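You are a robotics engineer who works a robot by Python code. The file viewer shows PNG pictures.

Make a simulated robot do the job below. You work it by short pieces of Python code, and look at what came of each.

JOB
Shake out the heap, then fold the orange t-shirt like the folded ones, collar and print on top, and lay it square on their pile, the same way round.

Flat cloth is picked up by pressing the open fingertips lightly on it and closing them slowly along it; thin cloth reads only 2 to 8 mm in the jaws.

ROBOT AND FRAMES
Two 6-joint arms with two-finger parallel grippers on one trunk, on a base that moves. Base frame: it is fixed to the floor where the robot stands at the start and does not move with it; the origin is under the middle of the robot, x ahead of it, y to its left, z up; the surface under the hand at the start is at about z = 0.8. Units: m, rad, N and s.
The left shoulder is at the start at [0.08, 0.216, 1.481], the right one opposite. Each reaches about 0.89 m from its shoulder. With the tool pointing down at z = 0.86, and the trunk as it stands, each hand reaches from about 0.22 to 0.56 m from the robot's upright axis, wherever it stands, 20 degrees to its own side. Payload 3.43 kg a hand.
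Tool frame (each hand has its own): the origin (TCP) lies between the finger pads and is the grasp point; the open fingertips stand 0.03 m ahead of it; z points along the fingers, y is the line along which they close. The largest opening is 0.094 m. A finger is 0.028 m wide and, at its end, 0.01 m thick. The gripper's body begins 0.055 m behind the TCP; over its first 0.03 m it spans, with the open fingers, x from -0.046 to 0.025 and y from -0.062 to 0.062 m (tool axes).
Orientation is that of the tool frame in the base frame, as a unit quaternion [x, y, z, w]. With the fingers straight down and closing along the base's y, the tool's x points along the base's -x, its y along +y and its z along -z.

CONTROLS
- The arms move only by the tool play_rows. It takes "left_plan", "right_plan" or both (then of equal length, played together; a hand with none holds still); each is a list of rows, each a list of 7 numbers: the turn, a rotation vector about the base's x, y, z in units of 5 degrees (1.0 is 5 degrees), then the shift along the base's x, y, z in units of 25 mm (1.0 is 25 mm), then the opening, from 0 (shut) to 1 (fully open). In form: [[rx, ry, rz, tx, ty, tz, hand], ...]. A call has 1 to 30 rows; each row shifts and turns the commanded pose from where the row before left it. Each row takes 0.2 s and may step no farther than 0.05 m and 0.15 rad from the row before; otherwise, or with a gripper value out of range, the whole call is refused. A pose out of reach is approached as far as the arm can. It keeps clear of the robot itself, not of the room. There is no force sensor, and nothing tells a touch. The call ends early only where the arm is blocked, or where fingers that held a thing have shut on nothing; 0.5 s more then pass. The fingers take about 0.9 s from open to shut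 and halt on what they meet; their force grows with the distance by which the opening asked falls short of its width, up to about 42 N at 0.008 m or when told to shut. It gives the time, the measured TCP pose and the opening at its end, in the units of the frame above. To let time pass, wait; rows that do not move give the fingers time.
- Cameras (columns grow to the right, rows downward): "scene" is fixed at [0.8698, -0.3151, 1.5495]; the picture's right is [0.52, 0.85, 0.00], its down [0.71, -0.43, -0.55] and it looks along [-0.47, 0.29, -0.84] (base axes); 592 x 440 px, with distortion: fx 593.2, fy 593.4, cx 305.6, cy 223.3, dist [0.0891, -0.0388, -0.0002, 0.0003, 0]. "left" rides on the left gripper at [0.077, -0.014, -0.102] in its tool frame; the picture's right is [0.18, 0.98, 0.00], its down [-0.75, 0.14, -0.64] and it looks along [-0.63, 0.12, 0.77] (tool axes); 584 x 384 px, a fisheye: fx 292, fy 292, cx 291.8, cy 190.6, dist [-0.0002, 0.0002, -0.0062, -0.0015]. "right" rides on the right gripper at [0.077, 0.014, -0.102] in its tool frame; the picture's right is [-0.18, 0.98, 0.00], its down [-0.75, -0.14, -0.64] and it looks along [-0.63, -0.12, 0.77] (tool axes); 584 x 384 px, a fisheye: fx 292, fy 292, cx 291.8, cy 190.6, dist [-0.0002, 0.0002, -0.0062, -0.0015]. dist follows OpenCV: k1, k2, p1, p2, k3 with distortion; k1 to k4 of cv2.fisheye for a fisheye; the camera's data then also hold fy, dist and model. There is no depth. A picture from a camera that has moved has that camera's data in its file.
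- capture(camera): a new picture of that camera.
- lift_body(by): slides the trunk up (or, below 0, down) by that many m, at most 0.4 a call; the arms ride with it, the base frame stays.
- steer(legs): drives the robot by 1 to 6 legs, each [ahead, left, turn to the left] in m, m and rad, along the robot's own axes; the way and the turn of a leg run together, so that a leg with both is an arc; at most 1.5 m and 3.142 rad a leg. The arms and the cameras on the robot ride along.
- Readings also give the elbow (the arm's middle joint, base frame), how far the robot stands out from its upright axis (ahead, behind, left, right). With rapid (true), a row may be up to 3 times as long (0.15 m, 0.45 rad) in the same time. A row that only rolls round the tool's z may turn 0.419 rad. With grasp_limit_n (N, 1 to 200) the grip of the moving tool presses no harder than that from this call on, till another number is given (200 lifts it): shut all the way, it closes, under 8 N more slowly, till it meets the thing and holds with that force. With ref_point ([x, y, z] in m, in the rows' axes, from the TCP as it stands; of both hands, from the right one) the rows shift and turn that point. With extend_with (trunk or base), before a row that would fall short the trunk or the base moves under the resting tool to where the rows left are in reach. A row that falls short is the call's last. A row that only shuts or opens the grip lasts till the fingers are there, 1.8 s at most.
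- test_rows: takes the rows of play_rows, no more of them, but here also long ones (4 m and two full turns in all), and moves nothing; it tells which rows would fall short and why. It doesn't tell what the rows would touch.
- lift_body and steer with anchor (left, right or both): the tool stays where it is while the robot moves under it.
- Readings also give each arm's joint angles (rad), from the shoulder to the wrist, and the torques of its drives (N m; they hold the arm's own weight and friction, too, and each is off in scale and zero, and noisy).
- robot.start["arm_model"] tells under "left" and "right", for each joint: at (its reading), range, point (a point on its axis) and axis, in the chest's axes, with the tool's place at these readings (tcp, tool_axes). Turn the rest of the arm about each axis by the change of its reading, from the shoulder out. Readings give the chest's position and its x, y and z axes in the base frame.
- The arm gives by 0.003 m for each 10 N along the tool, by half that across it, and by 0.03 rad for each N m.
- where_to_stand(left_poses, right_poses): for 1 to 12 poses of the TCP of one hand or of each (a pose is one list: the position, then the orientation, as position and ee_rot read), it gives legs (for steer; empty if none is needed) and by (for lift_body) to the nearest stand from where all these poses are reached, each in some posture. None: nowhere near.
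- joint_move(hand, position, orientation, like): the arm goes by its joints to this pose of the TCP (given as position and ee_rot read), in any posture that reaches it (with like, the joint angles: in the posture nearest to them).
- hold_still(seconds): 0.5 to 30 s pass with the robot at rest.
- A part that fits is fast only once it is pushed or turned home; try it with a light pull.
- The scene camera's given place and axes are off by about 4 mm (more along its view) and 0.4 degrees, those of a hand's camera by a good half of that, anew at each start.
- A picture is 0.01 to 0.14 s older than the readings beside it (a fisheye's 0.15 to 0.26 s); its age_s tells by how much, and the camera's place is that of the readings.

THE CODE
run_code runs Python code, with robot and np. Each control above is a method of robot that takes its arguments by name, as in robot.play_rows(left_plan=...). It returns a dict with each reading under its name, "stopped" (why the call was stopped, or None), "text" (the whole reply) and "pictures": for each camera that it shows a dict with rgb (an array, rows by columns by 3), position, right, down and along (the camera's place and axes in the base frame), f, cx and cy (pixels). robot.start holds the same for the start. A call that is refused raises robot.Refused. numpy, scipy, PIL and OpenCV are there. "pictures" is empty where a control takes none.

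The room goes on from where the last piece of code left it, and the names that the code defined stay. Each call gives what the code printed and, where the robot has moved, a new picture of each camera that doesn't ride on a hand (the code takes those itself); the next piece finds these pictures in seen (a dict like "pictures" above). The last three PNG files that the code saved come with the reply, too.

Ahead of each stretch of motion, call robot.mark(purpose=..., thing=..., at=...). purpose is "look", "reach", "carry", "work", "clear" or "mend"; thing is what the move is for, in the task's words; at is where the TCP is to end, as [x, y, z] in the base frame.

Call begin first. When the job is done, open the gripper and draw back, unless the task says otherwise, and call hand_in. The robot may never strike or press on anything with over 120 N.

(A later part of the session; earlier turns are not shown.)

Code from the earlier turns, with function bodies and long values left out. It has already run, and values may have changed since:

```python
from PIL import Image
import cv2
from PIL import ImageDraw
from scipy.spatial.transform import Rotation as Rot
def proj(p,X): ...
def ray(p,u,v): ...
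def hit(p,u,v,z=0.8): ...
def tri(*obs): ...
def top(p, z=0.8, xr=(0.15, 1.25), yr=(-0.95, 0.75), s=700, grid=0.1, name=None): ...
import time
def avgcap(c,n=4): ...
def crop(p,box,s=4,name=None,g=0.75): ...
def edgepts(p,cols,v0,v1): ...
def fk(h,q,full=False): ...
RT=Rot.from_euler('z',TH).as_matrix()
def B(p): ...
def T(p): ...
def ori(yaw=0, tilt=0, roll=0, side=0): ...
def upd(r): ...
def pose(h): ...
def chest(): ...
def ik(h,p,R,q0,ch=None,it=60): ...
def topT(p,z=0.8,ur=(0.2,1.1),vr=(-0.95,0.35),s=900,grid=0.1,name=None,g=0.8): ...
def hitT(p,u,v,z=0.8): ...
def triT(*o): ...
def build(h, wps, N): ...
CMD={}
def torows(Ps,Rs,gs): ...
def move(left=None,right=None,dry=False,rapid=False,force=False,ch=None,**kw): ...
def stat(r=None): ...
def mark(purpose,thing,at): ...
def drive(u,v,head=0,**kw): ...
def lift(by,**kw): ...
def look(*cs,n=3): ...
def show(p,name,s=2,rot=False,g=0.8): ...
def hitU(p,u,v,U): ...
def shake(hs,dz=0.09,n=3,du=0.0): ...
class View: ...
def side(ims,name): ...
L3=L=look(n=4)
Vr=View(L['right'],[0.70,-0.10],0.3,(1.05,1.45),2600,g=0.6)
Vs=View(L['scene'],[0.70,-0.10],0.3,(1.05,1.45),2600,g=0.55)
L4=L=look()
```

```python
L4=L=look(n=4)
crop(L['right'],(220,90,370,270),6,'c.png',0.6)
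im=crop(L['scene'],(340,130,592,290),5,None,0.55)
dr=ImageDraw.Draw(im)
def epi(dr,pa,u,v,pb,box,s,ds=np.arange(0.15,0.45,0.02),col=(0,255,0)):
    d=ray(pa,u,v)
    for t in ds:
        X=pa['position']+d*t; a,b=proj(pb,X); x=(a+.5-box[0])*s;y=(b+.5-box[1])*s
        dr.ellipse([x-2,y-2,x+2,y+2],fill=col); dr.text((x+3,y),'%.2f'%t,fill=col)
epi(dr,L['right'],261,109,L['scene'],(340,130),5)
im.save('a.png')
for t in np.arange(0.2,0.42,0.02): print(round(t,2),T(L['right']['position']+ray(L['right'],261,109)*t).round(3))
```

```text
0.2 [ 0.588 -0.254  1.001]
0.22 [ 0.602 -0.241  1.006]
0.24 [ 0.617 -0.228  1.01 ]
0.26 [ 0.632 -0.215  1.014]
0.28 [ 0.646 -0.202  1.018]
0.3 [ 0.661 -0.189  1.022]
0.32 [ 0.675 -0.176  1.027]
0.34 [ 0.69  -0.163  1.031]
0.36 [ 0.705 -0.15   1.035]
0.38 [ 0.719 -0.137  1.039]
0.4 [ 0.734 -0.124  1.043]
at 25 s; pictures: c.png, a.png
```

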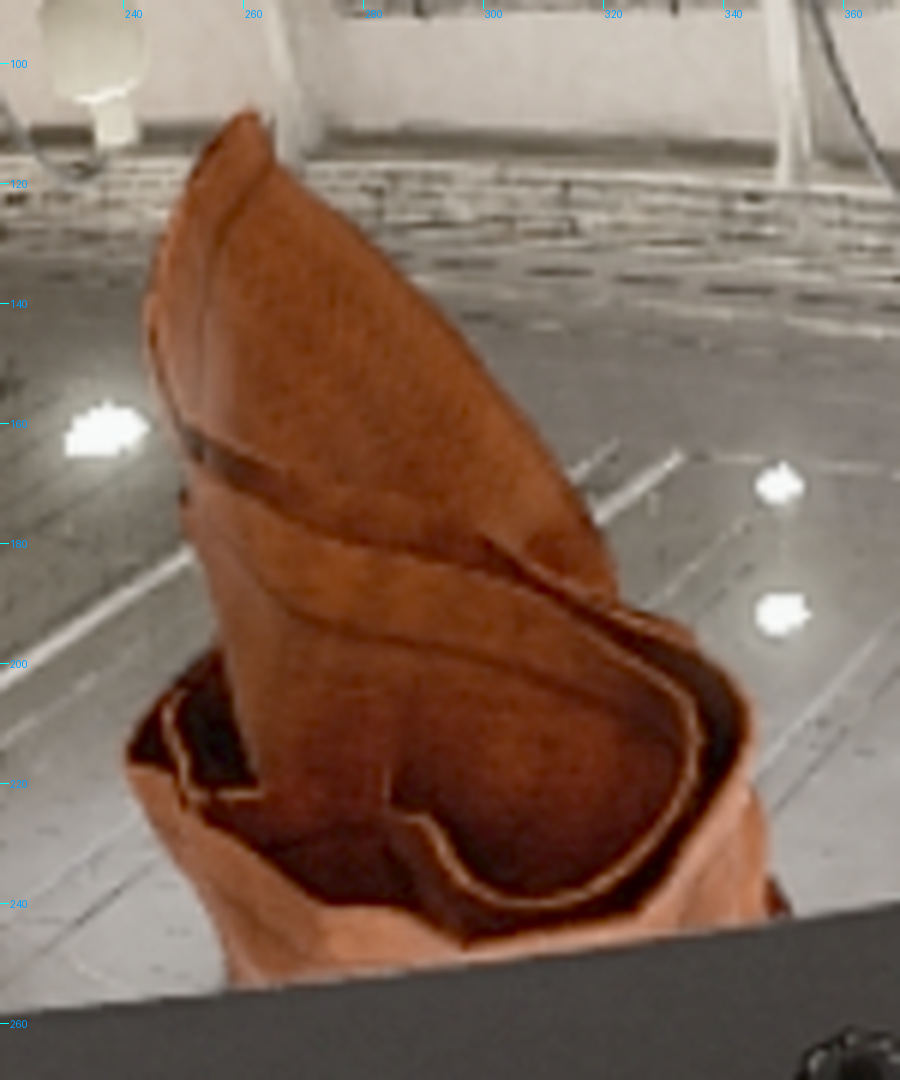

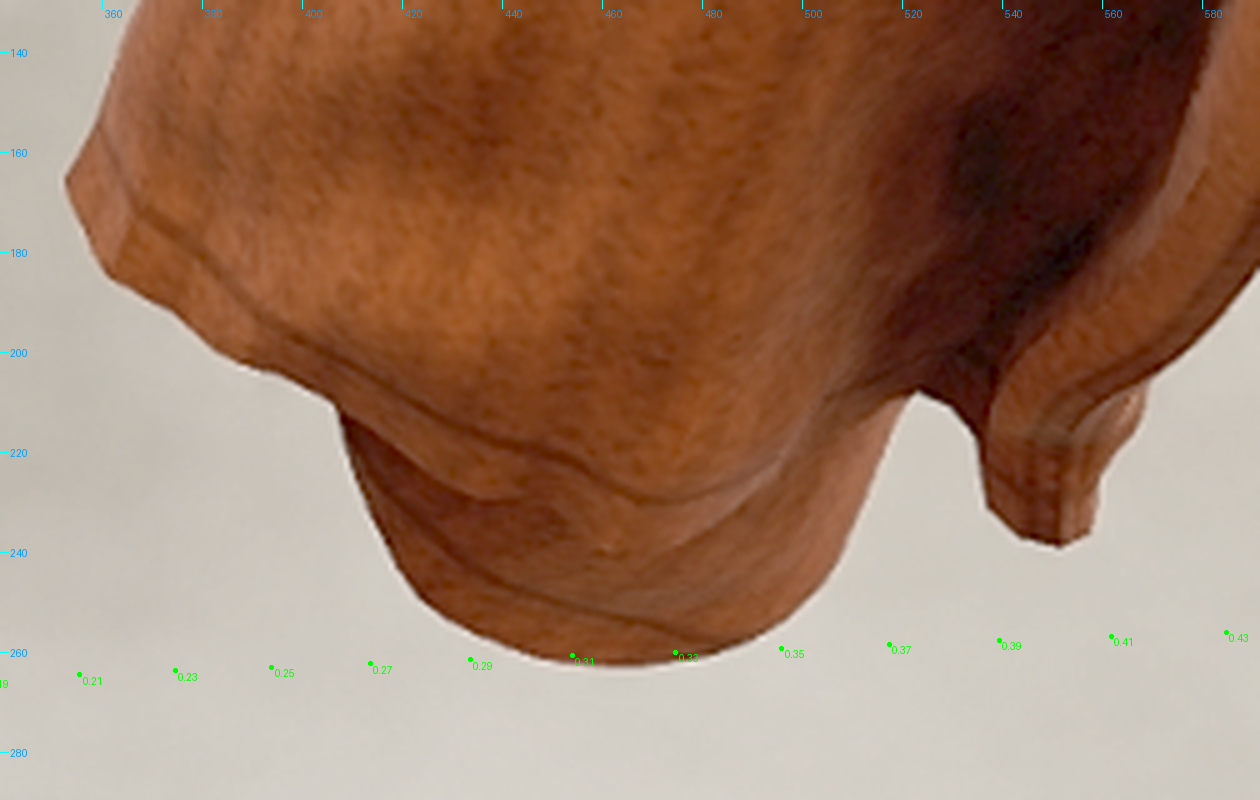

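```python
def shifted(p,a,b,yaw):
    Rz=Rot.from_euler('z',yaw,degrees=True).as_matrix();q=dict(p)
    q['position']=Rz@(p['position']-B(a))+B(b)
    for k in('right','down','along'): q[k]=Rz@p[k]
    return q
p3=shifted(L3['right'],[0.6811,-0.1027,1.5993],[0.6017,-0.1423,1.5188],-5)
o=Vr.obs(548,895); print('tip',triT((p3,o[1],o[2]),(L['right'],261,109)))
o=Vr.obs(332,705); print('left fold',triT((p3,o[1],o[2]),(L['scene'],353,165)))
o=Vr.obs(590,838); print('lobe',triT((p3,o[1],o[2]),(L['right'],250,165)))
o=Vr.obs(630,668); print('seam',triT((p3,o[1],o[2]),(L['scene'],550,238)))
o=Vr.obs(670,638); print('fold r',triT((p3,o[1],o[2]),(L['scene'],462,240)),triT((L['right'],239,217),(L['scene'],462,240)))
print('seam2',triT((L['right'],249,172),(L['scene'],550,238)),triT((L['right'],246,207),(L['scene'],550,238)))
im=crop(L['right'],(200,90,370,270),6,None,0.6);dr=ImageDraw.Draw(im)
epi(dr,L['scene'],550,238,L['right'],(200,90),6,np.arange(0.5,0.75,0.02))
epi(dr,L['scene'],465,262,L['right'],(200,90),6,np.arange(0.5,0.75,0.02),(0,0,255))
im.save('a.png')
```

```text
tip (array([ 0.6698, -0.179 ,  1.0257]), array([0.0015, 0.0015]))
left fold (array([ 0.5513, -0.2155,  1.1087]), array([0.0038, 0.0038]))
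lobe (array([ 0.6403, -0.2348,  1.0612]), array([0.001, 0.001]))
seam (array([ 0.7295, -0.1574,  1.1085]), array([0.0013, 0.0013]))
fold r (array([ 0.6836, -0.2259,  1.1279]), array([0.0018, 0.0018])) (array([ 0.6872, -0.2331,  1.1368]), array([0.0035, 0.0035]))
seam2 (array([ 0.7327, -0.1678,  1.119 ]), array([0.0039, 0.0039])) (array([ 0.7336, -0.1938,  1.1585]), array([0.0011, 0.0011]))
at 25 s; pictures: a.png
```

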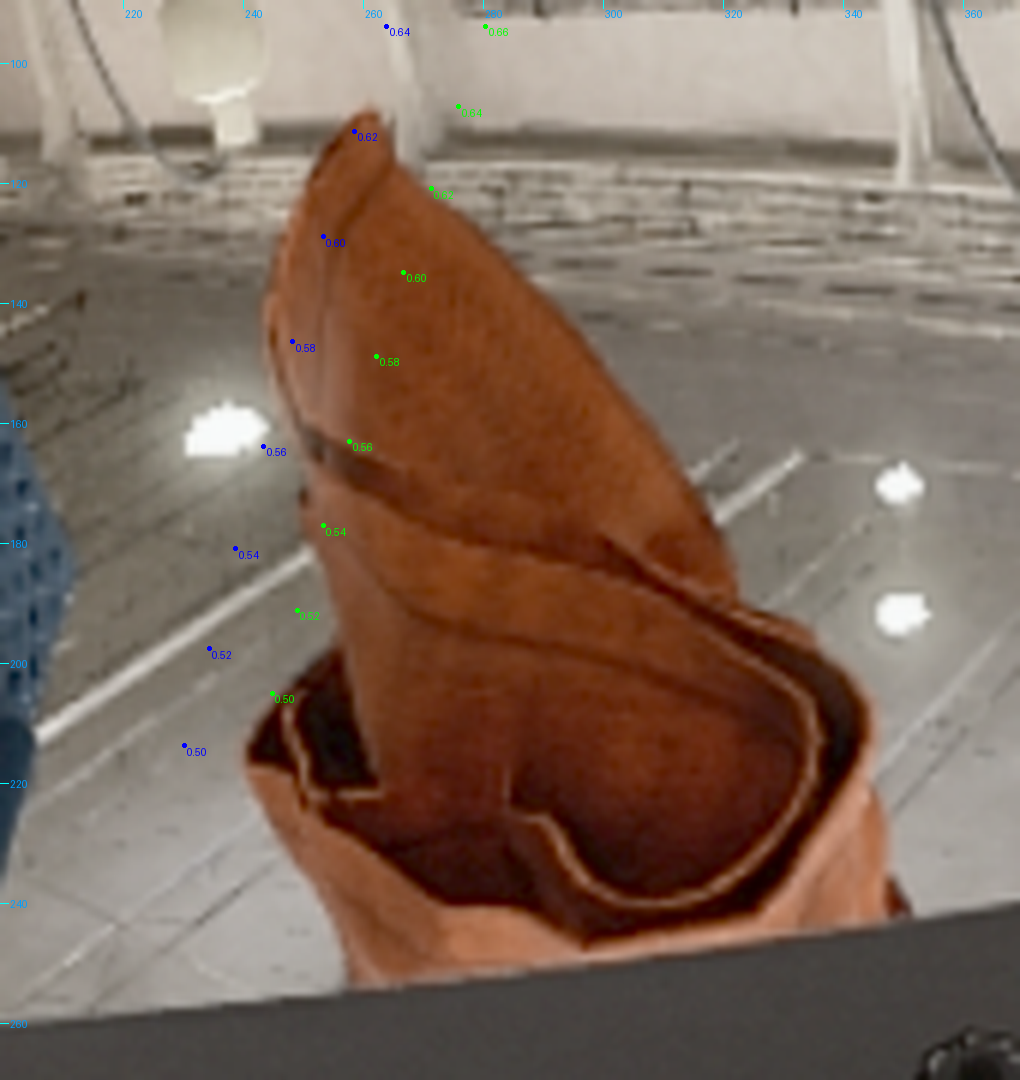

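```python
Rg=ori(72,138); zg=Rg[:,2]
tip=np.array([0.628,-0.147,1.237]); pre=tip-0.085*zg
mark('reach','hem corner of the orange t-shirt',pre)
move(left=[(2,[0.598,-0.139,1.538]),(10,[0.564,-0.113,1.712]),(12,[0.56,-0.11,1.73],ori(-5,78))],
     right=[(6,[0.555,-0.27,1.07]),(12,pre,Rg)])
L5=L=look(n=1)
time.sleep(2)
L5=L=look(n=3)
show(L['right'],'c.png',g=0.65)
```

```text
left N 12 step 0.027 rot 0.004 ikerr 0.0105@12 0.045 elbowz 1.26 dq 0.08 q [-0.56  1.38  0.    2.06 -0.55 -2.01 -0.16]
right N 12 step 0.028 rot 0.089 ikerr 0.0000@12 0.000 elbowz 1.12 dq 0.10 q [-0.09  0.39  0.    0.86  2.48 -1.56 -2.09]
min TCP gap 0.531
Traceback (most recent call last):
  File "code17", line 5, in <module>
    move(left=[(2,[0.598,-0.139,1.538]),(10,[0.564,-0.113,1.712]),(12,[0.56,-0.11,1.73],ori(-5,78))],
    ~~~~^^^^^^^^^^^^^^^^^^^^^^^^^^^^^^^^^^^^^^^^^^^^^^^^^^^^^^^^^^^^^^^^^^^^^^^^^^^^^^^^^^^^^^^^^^^^^
  File "code6", line 40, in move
    if not ok and not force: raise Exception('plan not ok')
                             ^^^^^^^^^^^^^^^^^^^^^^^^^^^^^^
Exception: plan not ok
at 25 s; pictures: none, as the robot has not moved
```

```python
tip=np.array([0.655,-0.165,1.227]); pre=tip-0.085*zg
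mark('reach','hem corner of the orange t-shirt',pre)
move(left=[(2,[0.60,-0.141,1.538]),(10,[0.588,-0.129,1.702]),(12,[0.587,-0.128,1.72],ori(-5,78))],
     right=[(6,[0.565,-0.28,1.07]),(12,pre,Rg)])
time.sleep(3)
L5=L=look(n=3)
show(L['right'],'c.png',g=0.65)
```

```text
left N 12 step 0.025 rot 0.004 ikerr 0.0001@11 0.000 elbowz 1.26 dq 0.07 q [-0.55  1.37  0.    2.01 -0.49 -1.99 -0.11]
right N 12 step 0.027 rot 0.089 ikerr 0.0001@11 0.000 elbowz 1.12 dq 0.17 q [-0.05  0.55  0.    0.55  2.46 -1.7  -2.15]
min TCP gap 0.531
left [ 0.5893 -0.131   1.7193] z [ 0.97 -0.09 -0.21] y [ 0.09  1.   -0.  ] grip 0.0085
right [ 0.6401 -0.2211  1.1613] z [0.2  0.64 0.74] y [-0.95  0.3  -0.  ] grip 0.094
t 28.9 chest [ 0.031 -0.158  1.48 ]
at 30 s; pictures: scene, c.png
```

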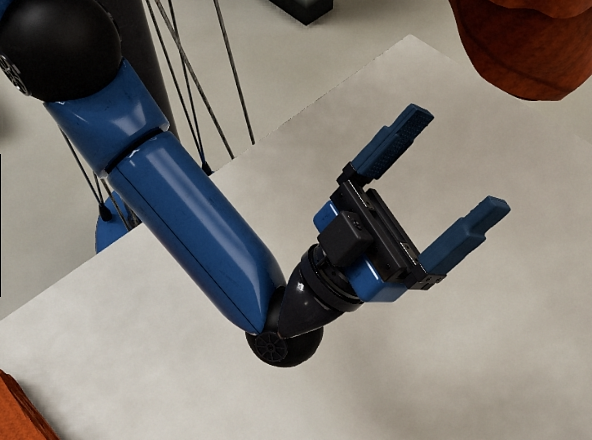

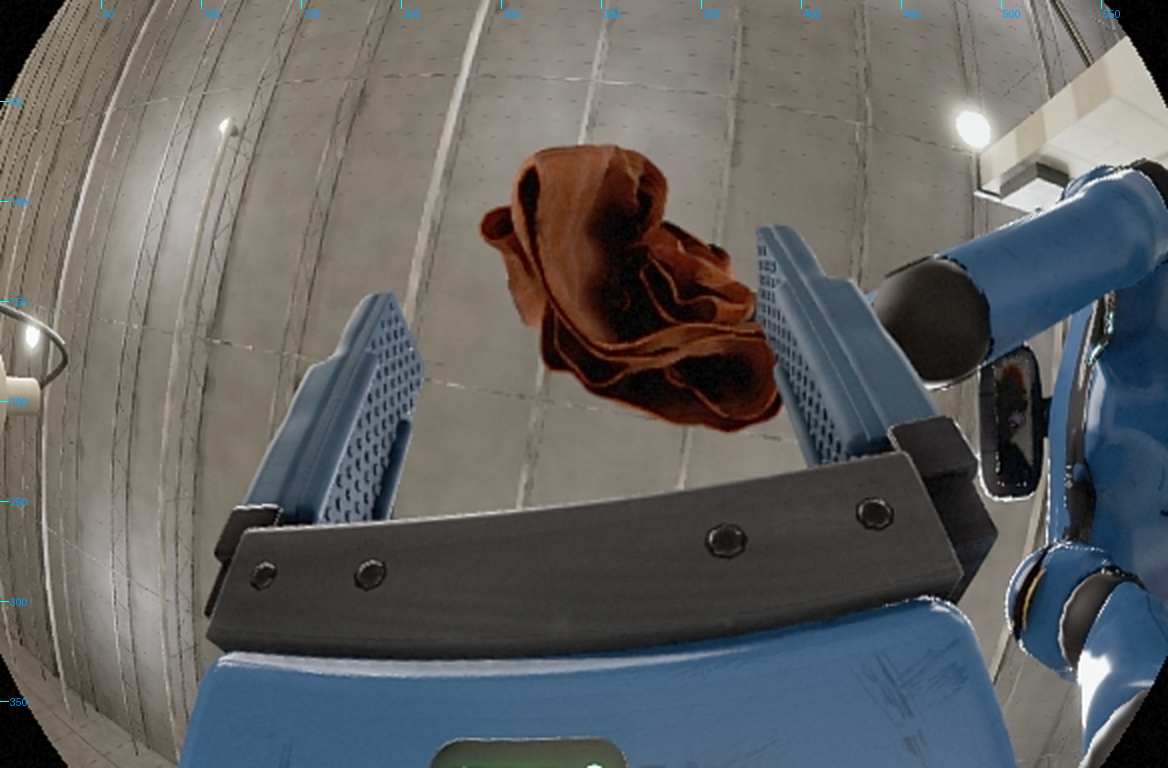

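```python
L5=L=look(n=5)
im=crop(L['right'],(230,55,400,225),6.5,None,0.55);dr=ImageDraw.Draw(im)
p4=shifted(L4['right'],[0.6017,-0.1423,1.5188],[0.5893,-0.131,1.7193],0)
epi(dr,p4,261,109,L['right'],(230,55),6.5,np.arange(0.26,0.37,0.02))
epi(dr,p4,247,162,L['right'],(230,55),6.5,np.arange(0.2,0.33,0.02),(0,100,255))
im.save('a.png')
crop(L['scene'],(430,0,592,120),6,'b.png',0.55)
```

```text
at 30 s; pictures: a.png, b.png
```

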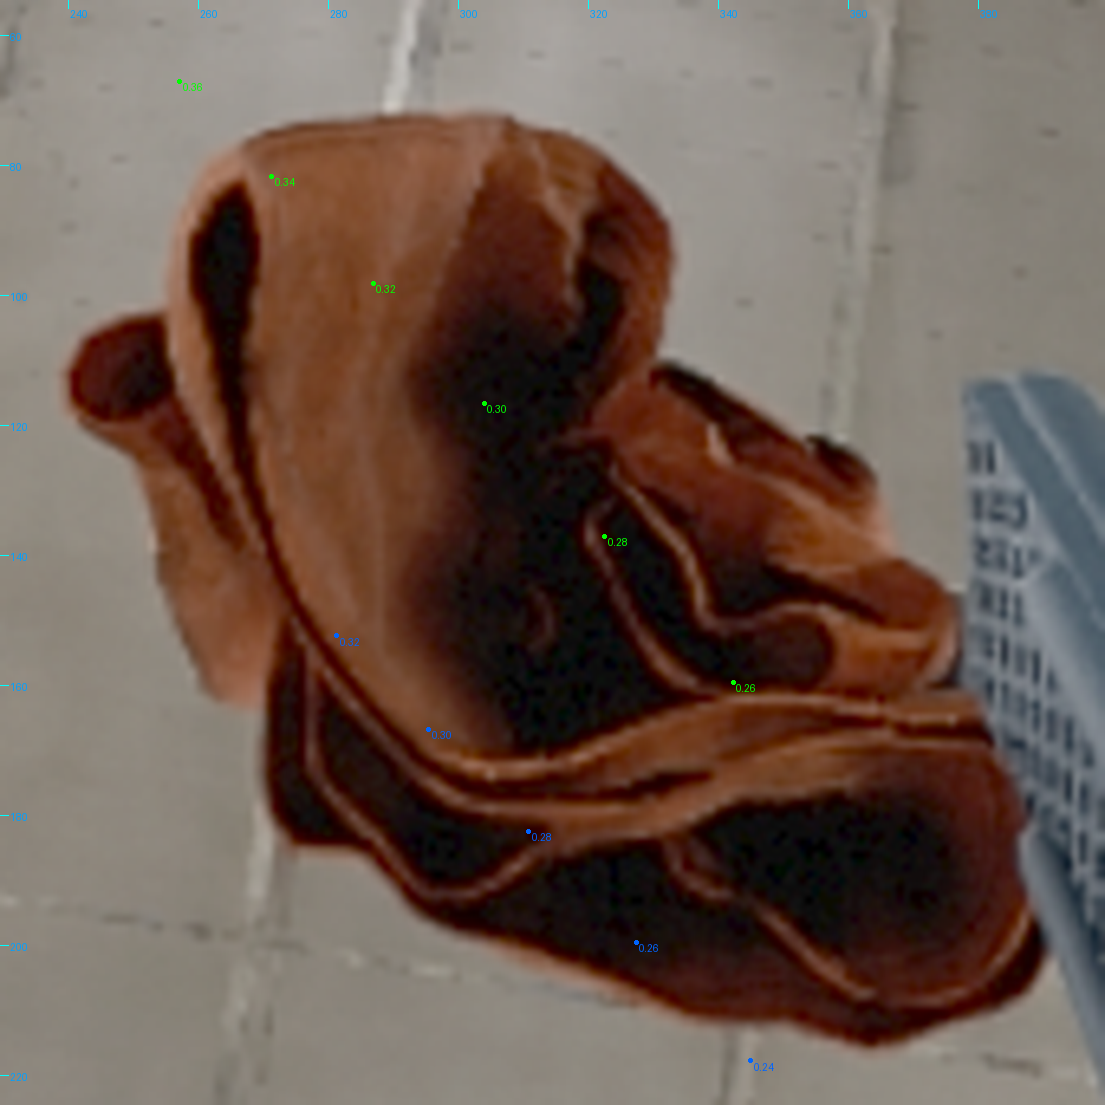

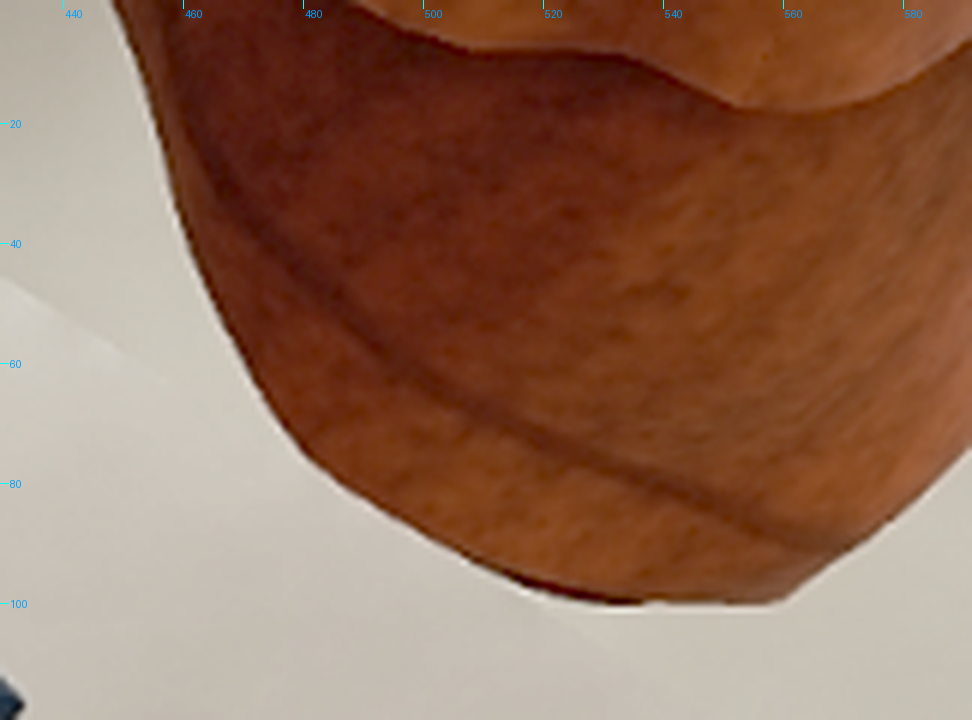

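```python
print(triT((L['right'],265,78),(L['scene'],560,99)),triT((L['right'],265,78),(p4,261,109)))
sil=np.array([(450,0),(456,22),(461,42),(470,61),(480,76),(500,89),(520,98),(540,100),(560,99)],float)
ss=np.array([np.interp(np.linspace(0,8,81),np.arange(9),sil[:,k]) for k in(0,1)]).T
for px in [(257,95),(258,115),(266,138),(280,161),(300,177),(330,181)]:
    rs=[triT((L['right'],*px),(L['scene'],*s)) for s in ss]; i=np.argmin([r[1][0] for r in rs]); print(px,ss[i],rs[i])
print(pose('right'))
```

```text
(array([ 0.6824, -0.1481,  1.2341]), array([0.0014, 0.0014])) (array([ 0.6829, -0.1478,  1.2328]), array([0.0008, 0.0008]))
(257, 95) [560.  99.] (array([ 0.687 , -0.1593,  1.2436]), array([0.003, 0.003]))
(258, 115) [560.  99.] (array([ 0.6887, -0.172 ,  1.2557]), array([0.001, 0.001]))
(266, 138) [540. 100.] (array([ 0.6812, -0.1887,  1.2621]), array([0.0001, 0.0001]))
(280, 161) [512.   94.4] (array([ 0.6681, -0.2048,  1.2694]), array([0.0001, 0.0001]))
(300, 177) [484.   78.6] (array([ 0.6505, -0.2147,  1.2778]), array([0.0002, 0.0002]))
(330, 181) [459.5  36. ] (array([ 0.6249, -0.2129,  1.2952]), array([0.0001, 0.0001]))
(array([ 0.64014384, -0.22114357,  1.1613    ]), array([[ 2.25549852e-01, -9.52520425e-01,  2.04528982e-01],
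       [ 7.04322432e-01,  3.04474136e-01,  6.41268596e-01],
       [-6.73095221e-01, -5.83687144e-04,  7.39555598e-01]]))
at 30 s; pictures: none, as the robot has not moved
```

```python
g=[0.673,-0.157,1.257]
mark('reach','hem corner of the orange t-shirt',g)
move(right=[(3,[0.667,-0.19,1.215]),(6,g,ori(84,138),0.8)])
move(right=[(1,None,None,0.0)])
L6=L=look(n=2)
show(L['right'],'c.png',g=0.65)
```

```text
right N 6 step 0.024 rot 0.035 ikerr 0.0000@1 0.000 elbowz 1.20 dq 0.05 q [-0.14  0.68  0.    0.64  2.44 -1.6  -1.92]
left [ 0.5883 -0.1315  1.7196] z [ 0.97 -0.09 -0.21] y [ 0.09  1.   -0.  ] grip 0.0085
right [ 0.6753 -0.1589  1.2546] z [0.07 0.67 0.74] y [-0.99  0.1  -0.  ] grip 0.075
t 32.2 chest [ 0.031 -0.158  1.48 ]
right N 1 step 0.000 rot 0.000 ikerr 0.0001@1 0.000 elbowz 1.22 dq 0.04 q [-0.14  0.68  0.    0.63  2.44 -1.6  -1.93]
left [ 0.5883 -0.131   1.7196] z [ 0.97 -0.08 -0.21] y [ 0.09  1.   -0.  ] grip 0.0085
right [ 0.6754 -0.1588  1.2544] z [0.07 0.67 0.74] y [-0.99  0.1   0.  ] grip 0.007
t 34.0 chest [ 0.031 -0.158  1.48 ]
at 39 s; pictures: scene, c.png
```

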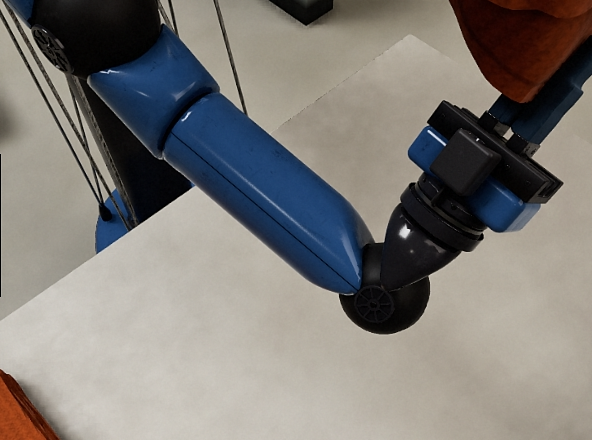

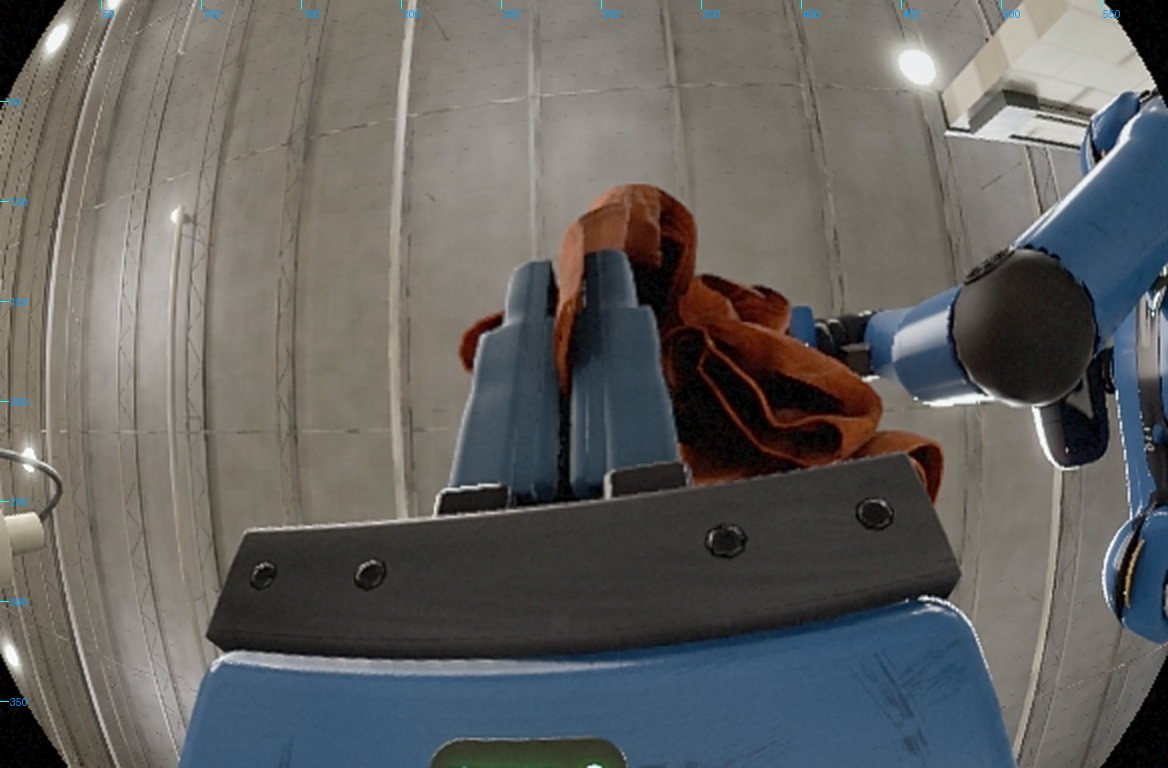

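```python
mark('work','shake out the orange t-shirt',[0.70,-0.26,1.72])
A=dict(right=[(6,[0.67,-0.26,1.32],ori(70,105,25)),(12,[0.68,-0.31,1.48],ori(45,78,60)),(24,[0.70,-0.26,1.72],ori(15,70,90))],
     left=[(6,[0.61,-0.04,1.60],ori(-12,76)),(10,None,None,0.0),(11,None,None,1.0),(12,[0.62,0.02,1.42],ori(-20,58)),(17,[0.59,0.08,1.35],ori(-35,52)),(24,[0.57,0.06,1.25],ori(-55,62))])
move(**A,dry=True);
```

```text
left N 24 step 0.036 rot 0.057 ikerr 0.0049@3 0.018 elbowz 1.14 dq 0.09 q [ 0.4   0.29  0.    2.08  1.08 -1.78 -0.77]
right N 24 step 0.032 rot 0.148 ikerr 0.0001@2 0.000 elbowz 1.17 dq 0.26 q [-0.16  1.45  0.    1.67  0.1  -1.9  -1.57]
min TCP gap 0.311
at 39 s; pictures: none, as the robot has not moved
```

```python
A['left'][0]=(6,[0.62,-0.04,1.60],ori(-10,80))
move(**A)
shake(['right'],0.08,2)
time.sleep(3)
L7=L=look(n=2)
show(L['left'],'b.png',rot=True,g=0.65);show(L['right'],'c.png',g=0.65)
```

```text
left N 24 step 0.036 rot 0.070 ikerr 0.0000@9 0.000 elbowz 1.14 dq 0.09 q [ 0.4   0.29  0.    2.08  1.08 -1.78 -0.77]
right N 24 step 0.032 rot 0.148 ikerr 0.0001@2 0.000 elbowz 1.17 dq 0.26 q [-0.16  1.45  0.    1.67  0.1  -1.9  -1.57]
min TCP gap 0.310
left [0.5713 0.0575 1.2495] z [ 0.51 -0.72 -0.47] y [ 0.82  0.58 -0.  ] grip 0.094
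right [ 0.7022 -0.2619  1.7178] z [ 0.91  0.24 -0.35] y [-0.34 -0.09 -0.94] grip 0.007
t 45.0 chest [ 0.031 -0.158  1.48 ]
left [0.5713 0.0575 1.2497] z [ 0.51 -0.72 -0.47] y [ 0.82  0.58 -0.  ] grip 0.094
right [ 0.702  -0.2615  1.7176] z [ 0.91  0.24 -0.35] y [-0.34 -0.08 -0.94] grip 0.007
t 47.2 chest [ 0.031 -0.158  1.48 ]
at 52 s; pictures: scene, b.png, c.png
```

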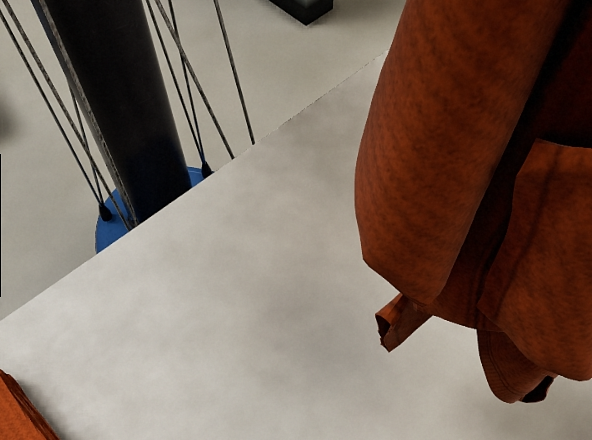

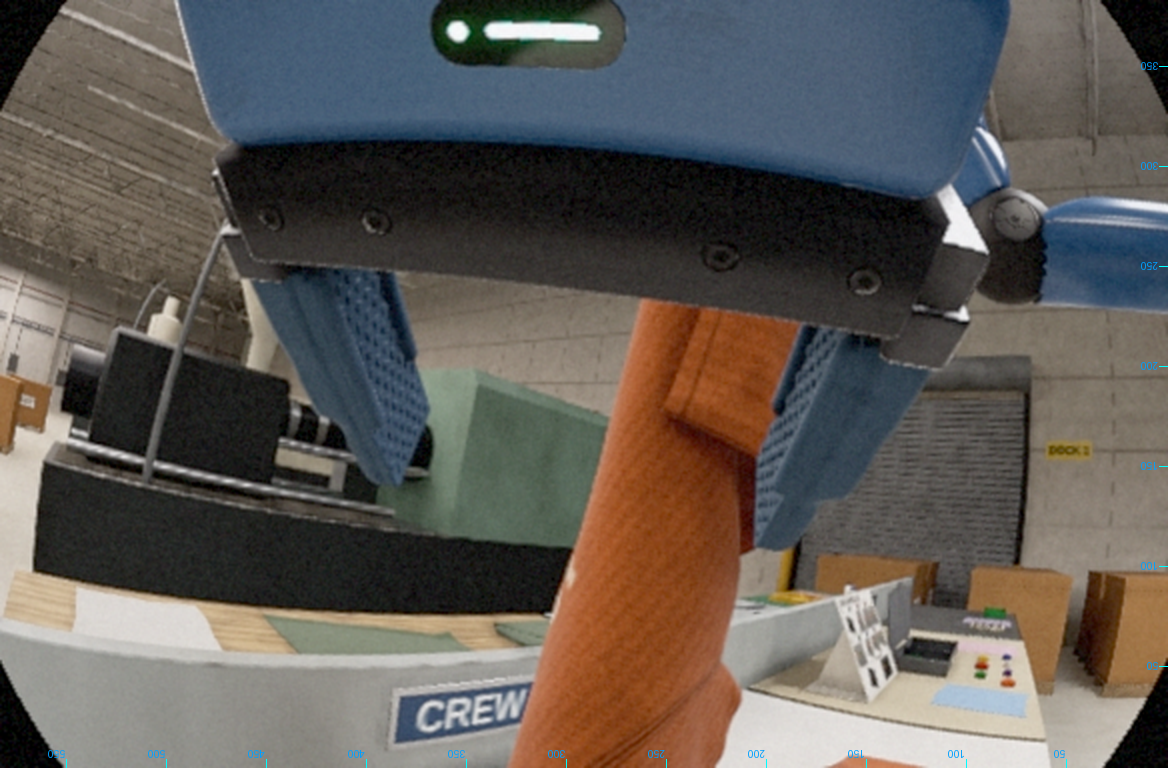

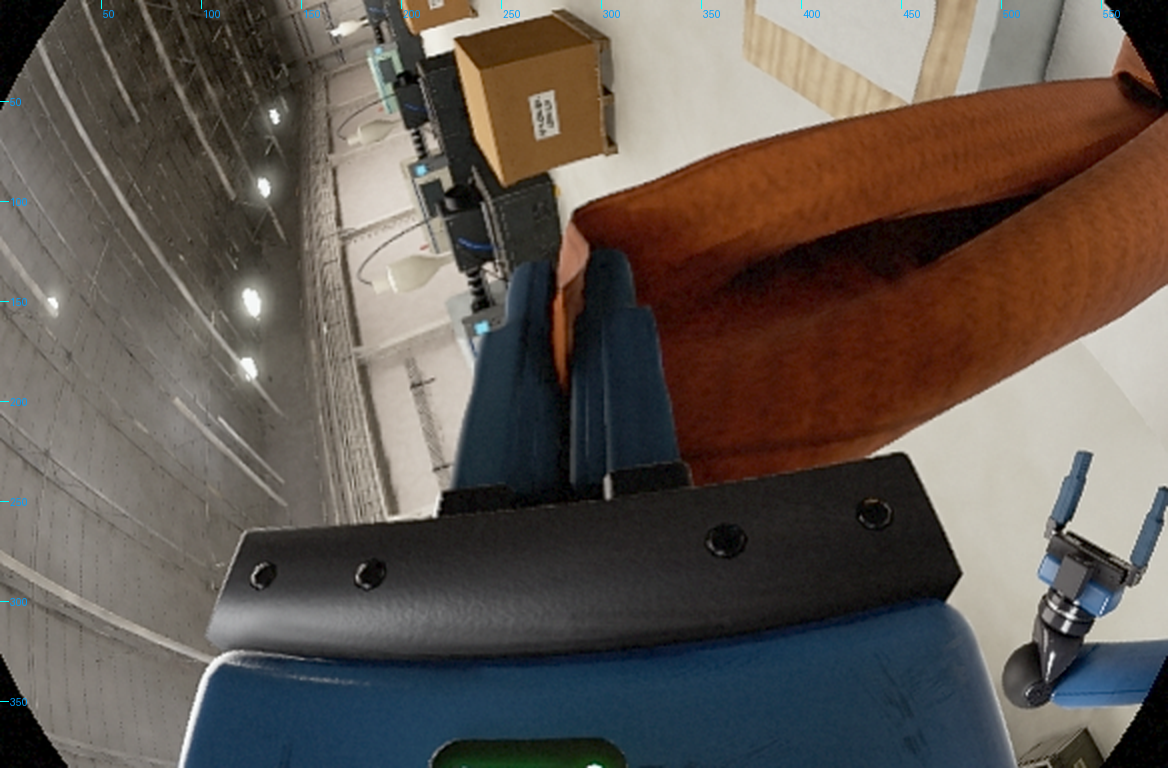

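```python
L7=L=look(n=4)
crop(L['left'],(170,0,340,240),4.5,None,0.7).save('a.png')
for t in np.arange(0.25,0.5,0.03):
    X=T(L['left']['position']+ray(L['left'],250,177.5)*t); print(round(t,2),X.round(3),np.linalg.norm(X-pose('right')[0]).round(3),np.round(proj(L['right'],B(X))),np.round(proj(L['scene'],B(X))))
print(T(L['left']['position']))
```

```text
0.25 [ 0.624 -0.053  1.273] 0.497 [571. 200.] [586. -41.]
0.28 [ 0.641 -0.078  1.278] 0.48 [571. 184.] [590. -23.]
0.31 [ 0.657 -0.102  1.283] 0.465 [572. 168.] [594.  -4.]
0.34 [ 0.673 -0.127  1.288] 0.451 [572. 151.] [598.  17.]
0.37 [ 0.69  -0.152  1.293] 0.438 [571. 133.] [603.  40.]
0.4 [ 0.706 -0.176  1.298] 0.428 [570. 114.] [609.  66.]
0.43 [ 0.722 -0.201  1.304] 0.419 [568.  95.] [616.  95.]
0.46 [ 0.739 -0.226  1.309] 0.412 [565.  74.] [623. 127.]
0.49 [ 0.755 -0.25   1.314] 0.407 [560.  53.] [631. 164.]
[0.48796428 0.1520427  1.2301    ]
at 52 s; pictures: a.png
```

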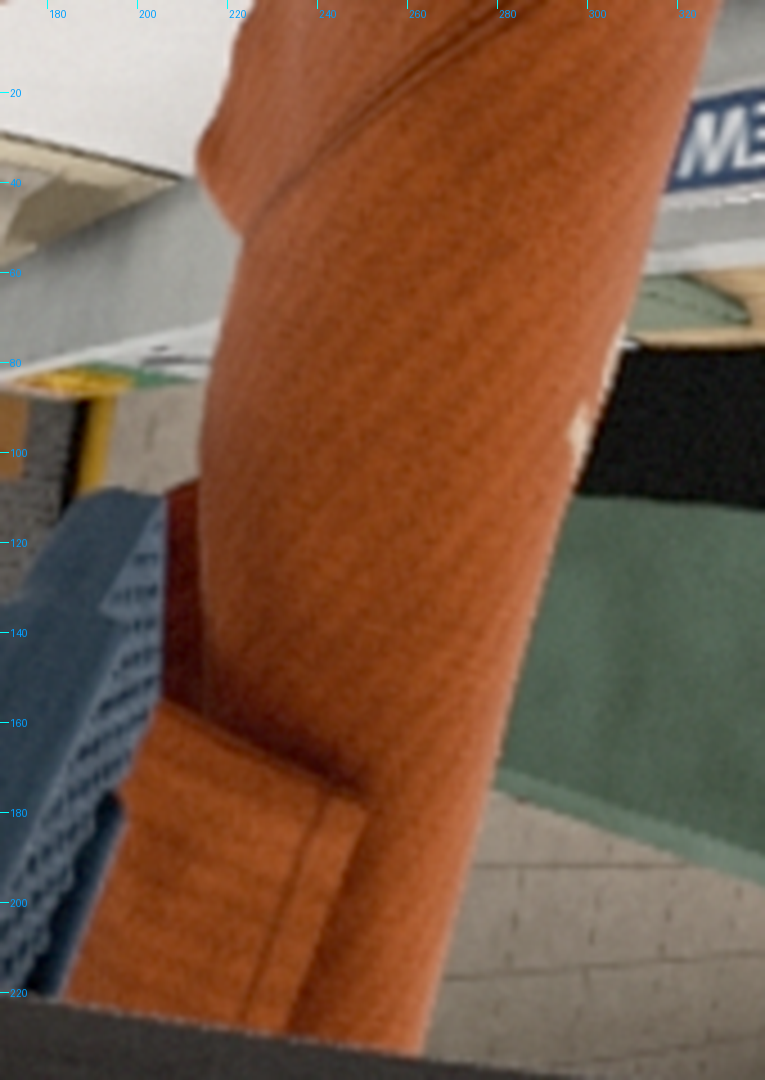

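```python
A=dict(right=[(12,[0.71,-0.27,1.72],ori(62,75,90))],left=[(12,[0.635,-0.075,1.335],ori(-78,62))])
mark('reach','second hem corner of the orange t-shirt',[0.635,-0.075,1.335])
move(**A)
time.sleep(3.5)
L8=L=look(n=2)
show(L['left'],'b.png',g=0.65);show(L['right'],'c.png',g=0.65)
```

```text
left N 12 step 0.014 rot 0.033 ikerr 0.0000@12 0.000 elbowz 1.15 dq 0.04 q [ 0.09  0.66  0.    1.76  1.15 -1.86 -0.75]
right N 12 step 0.001 rot 0.069 ikerr 0.0000@12 0.000 elbowz 1.47 dq 0.10 q [ 0.14  1.49  0.    1.29  1.16 -1.7  -1.91]
min TCP gap 0.438
left [ 0.6376 -0.0782  1.3343] z [ 0.19 -0.86 -0.47] y [ 0.98  0.21 -0.01] grip 0.094
right [ 0.7131 -0.2718  1.7172] z [ 0.46  0.85 -0.26] y [-0.13 -0.23 -0.97] grip 0.007
t 55.9 chest [ 0.031 -0.158  1.48 ]
at 58 s; pictures: scene, b.png, c.png
```

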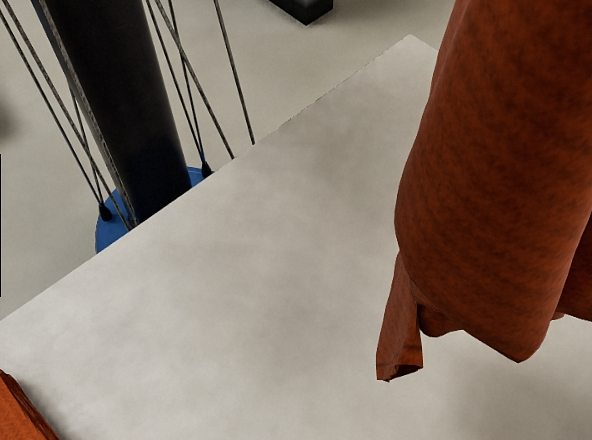

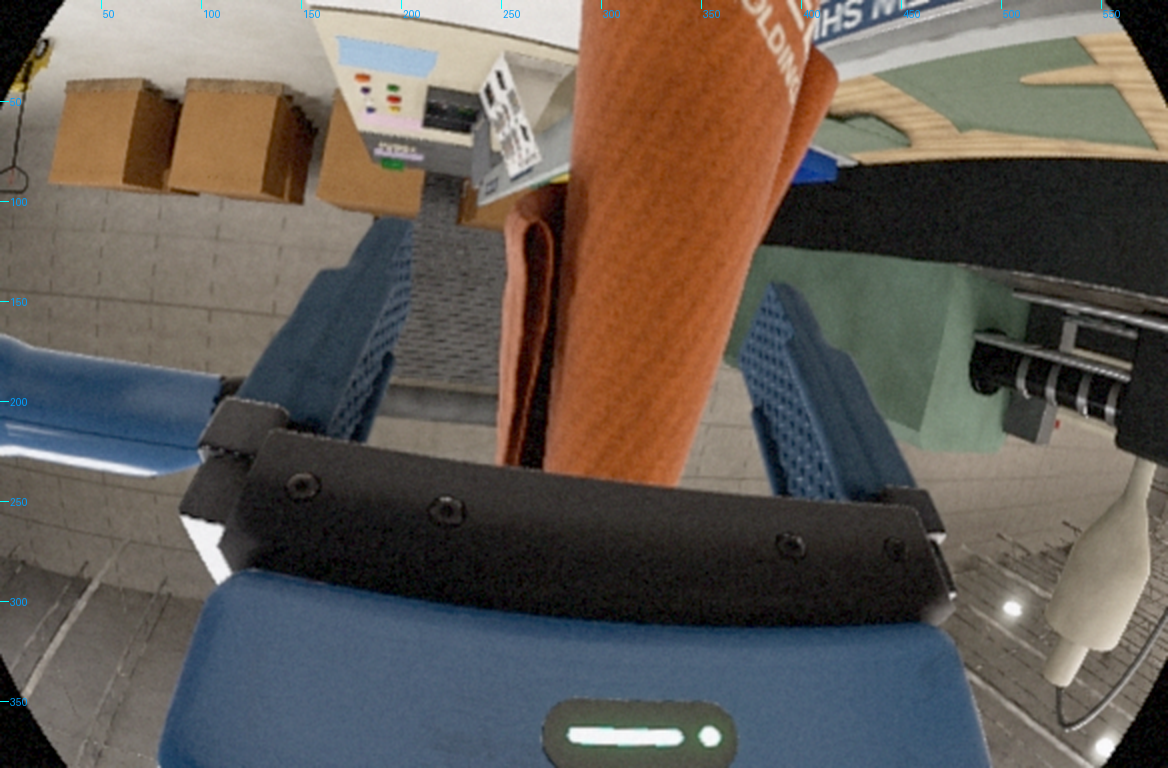

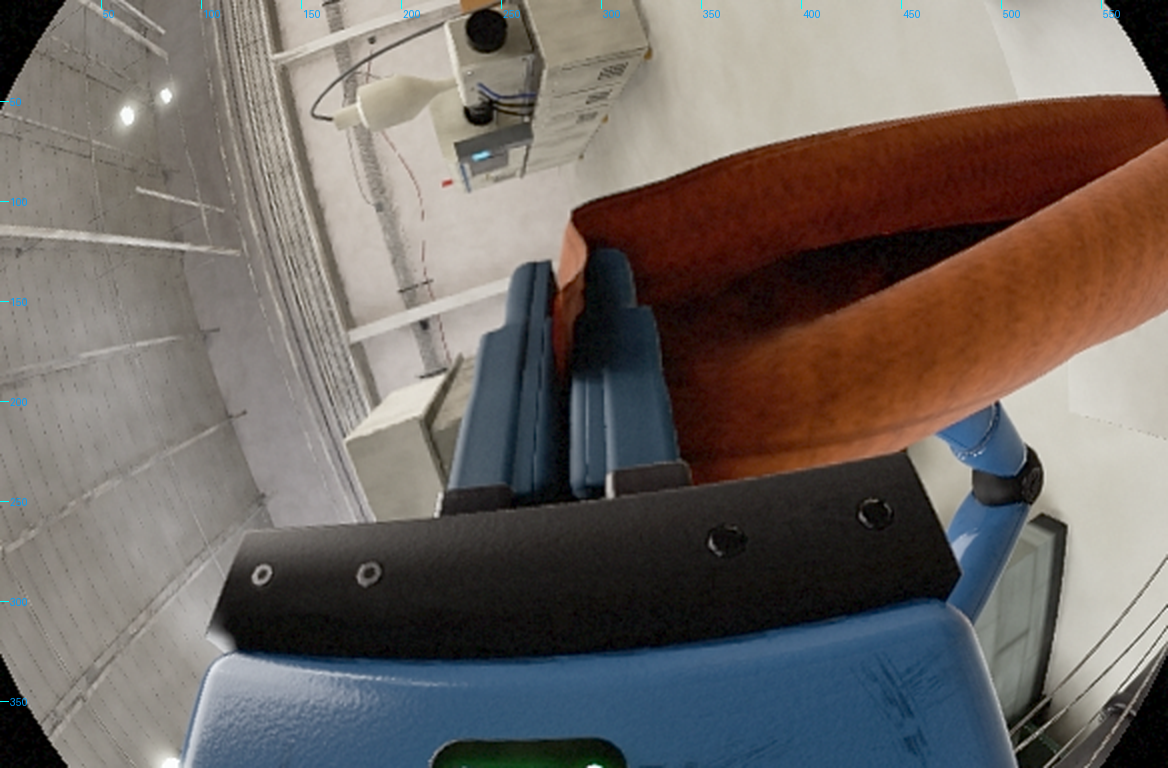

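```python
L8=L=look(n=4)
p7=shifted(L7['left'],[0.702,-0.2615,1.7176],pose('right')[0],47)
print(triT((p7,250,177.5),(L['left'],267,107)))
im=crop(L['left'],(220,70,340,250),6,None,0.6);dr=ImageDraw.Draw(im)
epi(dr,p7,250,177.5,L['left'],(220,70),6,np.arange(0.34,0.48,0.02))
epi(dr,p7,235,226,L['left'],(220,70),6,np.arange(0.34,0.48,0.02),(0,100,255))
epi(dr,p7,205,156,L['left'],(220,70),6,np.arange(0.34,0.48,0.02),(255,255,0))
im.save('a.png')
print(T(L['left']['position']))
```

```text
(array([ 0.6502, -0.2102,  1.2966]), array([0.0009, 0.0009]))
[0.59766321 0.0420344  1.3151    ]
at 58 s; pictures: a.png
```

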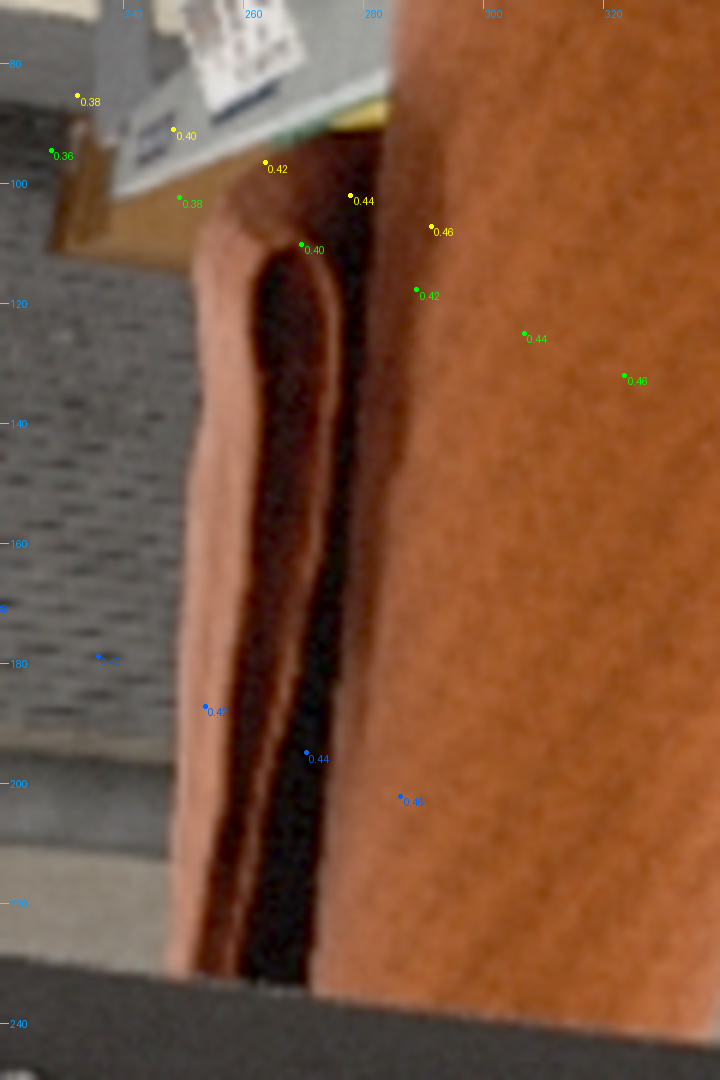

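```python
pl=L['left']
def at(p,u,v,t): return T(p['position']+ray(p,u,v)*t)
C=np.array([0.6502,-0.2102,1.2966]); d0=np.linalg.norm(C-T(pl['position']))
Xin=at(pl,276,125,d0+0.003); Xb=at(pl,282,125,d0+0.003)
Hup=at(p7,235,226,0.427); Sd=at(p7,205,156,0.42)
print(Xin,Xb,Hup,Sd,'ray az',np.degrees(np.arctan2(*(Xb-T(pl['position']))[[1,0]])))
Rl=ori(-77,60)
print('tool coords',[(Rl.T@(x-C)).round(4) for x in (Xin,Xb,Hup,Sd)])
gl=C+Rl@np.array([-0.022,(Rl.T@(Xin-C))[1]+0.001-0.0188,0.008]); print(gl)
pre=gl-0.058*Rl[:,2]
mark('reach','second hem corner of the orange t-shirt',gl)
move(left=[(5,pre,Rl,0.4)])
time.sleep(1)
L9=L=look('left',n=3)
crop(L['left'],(180,20,400,250),4.5,'a.png',0.6)
```

```text
[ 0.66145787 -0.21132087  1.31012295] [ 0.66653246 -0.20996988  1.30924396] [ 0.65924483 -0.22424991  1.37310934] [ 0.65939463 -0.28090124  1.27949935] ray az -74.71508561876695
tool coords [array([-0.0135,  0.0107, -0.0036]), array([-0.0127,  0.016 , -0.0033]), array([-0.0741,  0.0057, -0.0246]), array([-0.0207, -0.0069,  0.07  ])]
[ 0.64733169 -0.22926199  1.31165256]
left N 5 step 0.021 rot 0.008 ikerr 0.0000@2 0.000 elbowz 1.22 dq 0.04 q [-0.13  0.68  0.    1.76  0.97 -1.76 -0.66]
left [ 0.6383 -0.1831  1.3402] z [ 0.19 -0.84 -0.5 ] y [ 0.97  0.23 -0.  ] grip 0.0377
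right [ 0.7129 -0.2716  1.7173] z [ 0.46  0.85 -0.26] y [-0.13 -0.23 -0.97] grip 0.007
t 59.2 chest [ 0.031 -0.158  1.48 ]
at 60 s; pictures: scene, a.png
```

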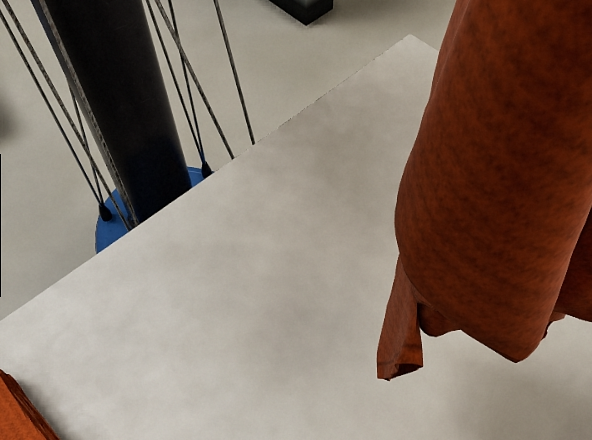

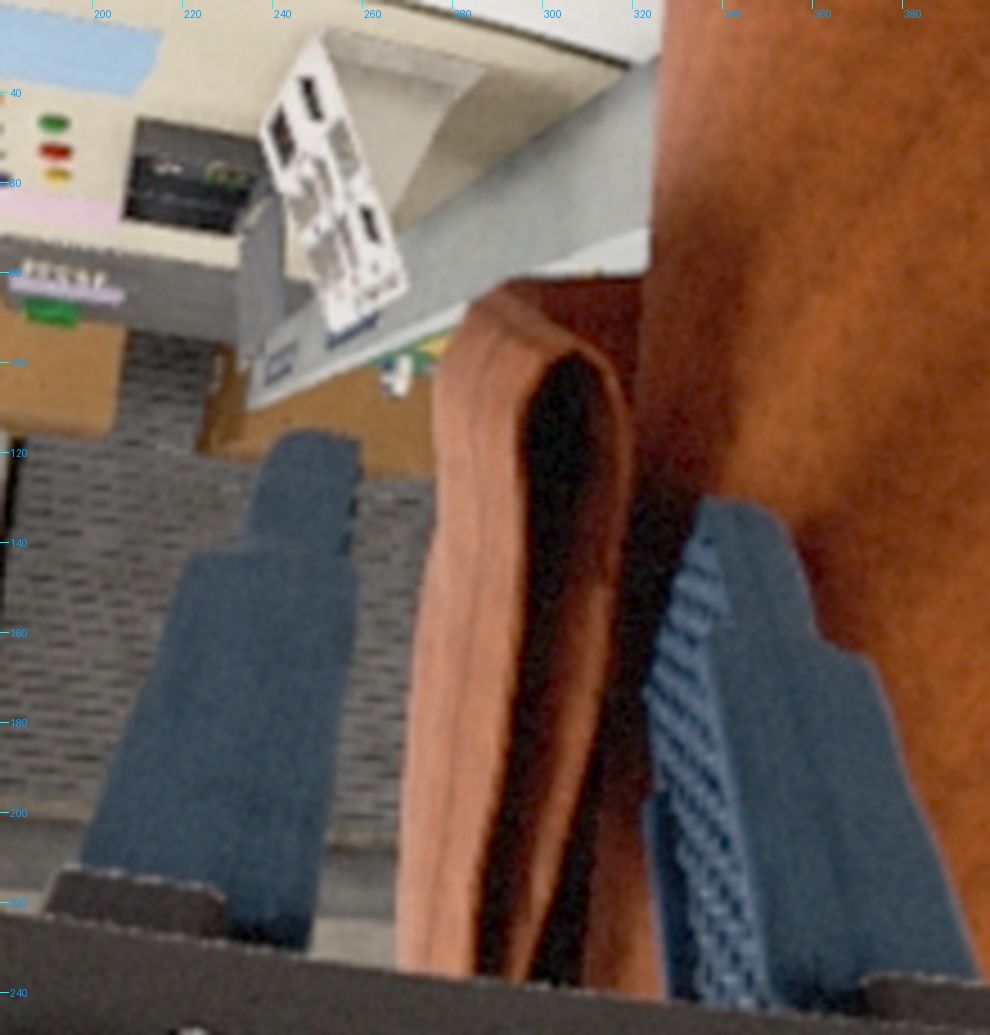

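```python
pl=L9['left'];pp,Rl_=pose('left')
for o in [((p7,250,177.5),(pl,307,96)),((L8['left'],267,109),(pl,307,96))]:
    X,r=triT(*o);print(X,r,(Rl_.T@(X-pp)).round(4))
X,r=triT((p7,250,177.5),(pl,307,96));d=np.linalg.norm(X-T(pl['position']))
for px in [(319,120),(317,150),(295,120),(322,120)]: print(px,(Rl_.T@(at(pl,*px,d+0.003)-pp)).round(4))
for t in ([0.014,0.0188,0.03],[-0.014,0.0188,0.03],[0.014,-0.0188,0.03]): print(np.round(proj(pl,B(pp+Rl_@np.array(t)))))
```

```text
[ 0.6502 -0.2104  1.2979] [0.0003 0.0003] [0.0219 0.0056 0.0465]
[ 0.6519 -0.2156  1.2972] [0.0001 0.0001] [0.0198 0.0061 0.0516]
(319, 120) [0.0101 0.0146 0.0435]
(317, 150) [-0.0045  0.0164  0.0355]
(295, 120) [0.0072 0.0018 0.044 ]
(322, 120) [0.0105 0.0162 0.0434]
[331. 126.]
[318. 170.]
[257. 114.]
at 60 s; pictures: none, as the robot has not moved
```

```python
gl2=CMD['left'][0]+Rl@np.array([0,-0.002,0.057])
move(left=[(5,gl2)])
L10=L=look('left',n=2)
crop(L['left'],(180,20,420,250),4.2,'a.png',0.6)
```

```text
left N 5 step 0.011 rot 0.000 ikerr 0.0001@1 0.000 elbowz 1.22 dq 0.02 q [-0.23  0.67  0.    1.67  0.9  -1.65 -0.7 ]
left [ 0.6474 -0.2322  1.3115] z [ 0.19 -0.84 -0.5 ] y [ 0.97  0.22 -0.01] grip 0.0377
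right [ 0.7129 -0.272   1.7173] z [ 0.46  0.85 -0.26] y [-0.13 -0.23 -0.97] grip 0.007
t 61.5 chest [ 0.031 -0.159  1.48 ]
at 64 s; pictures: scene, a.png
```

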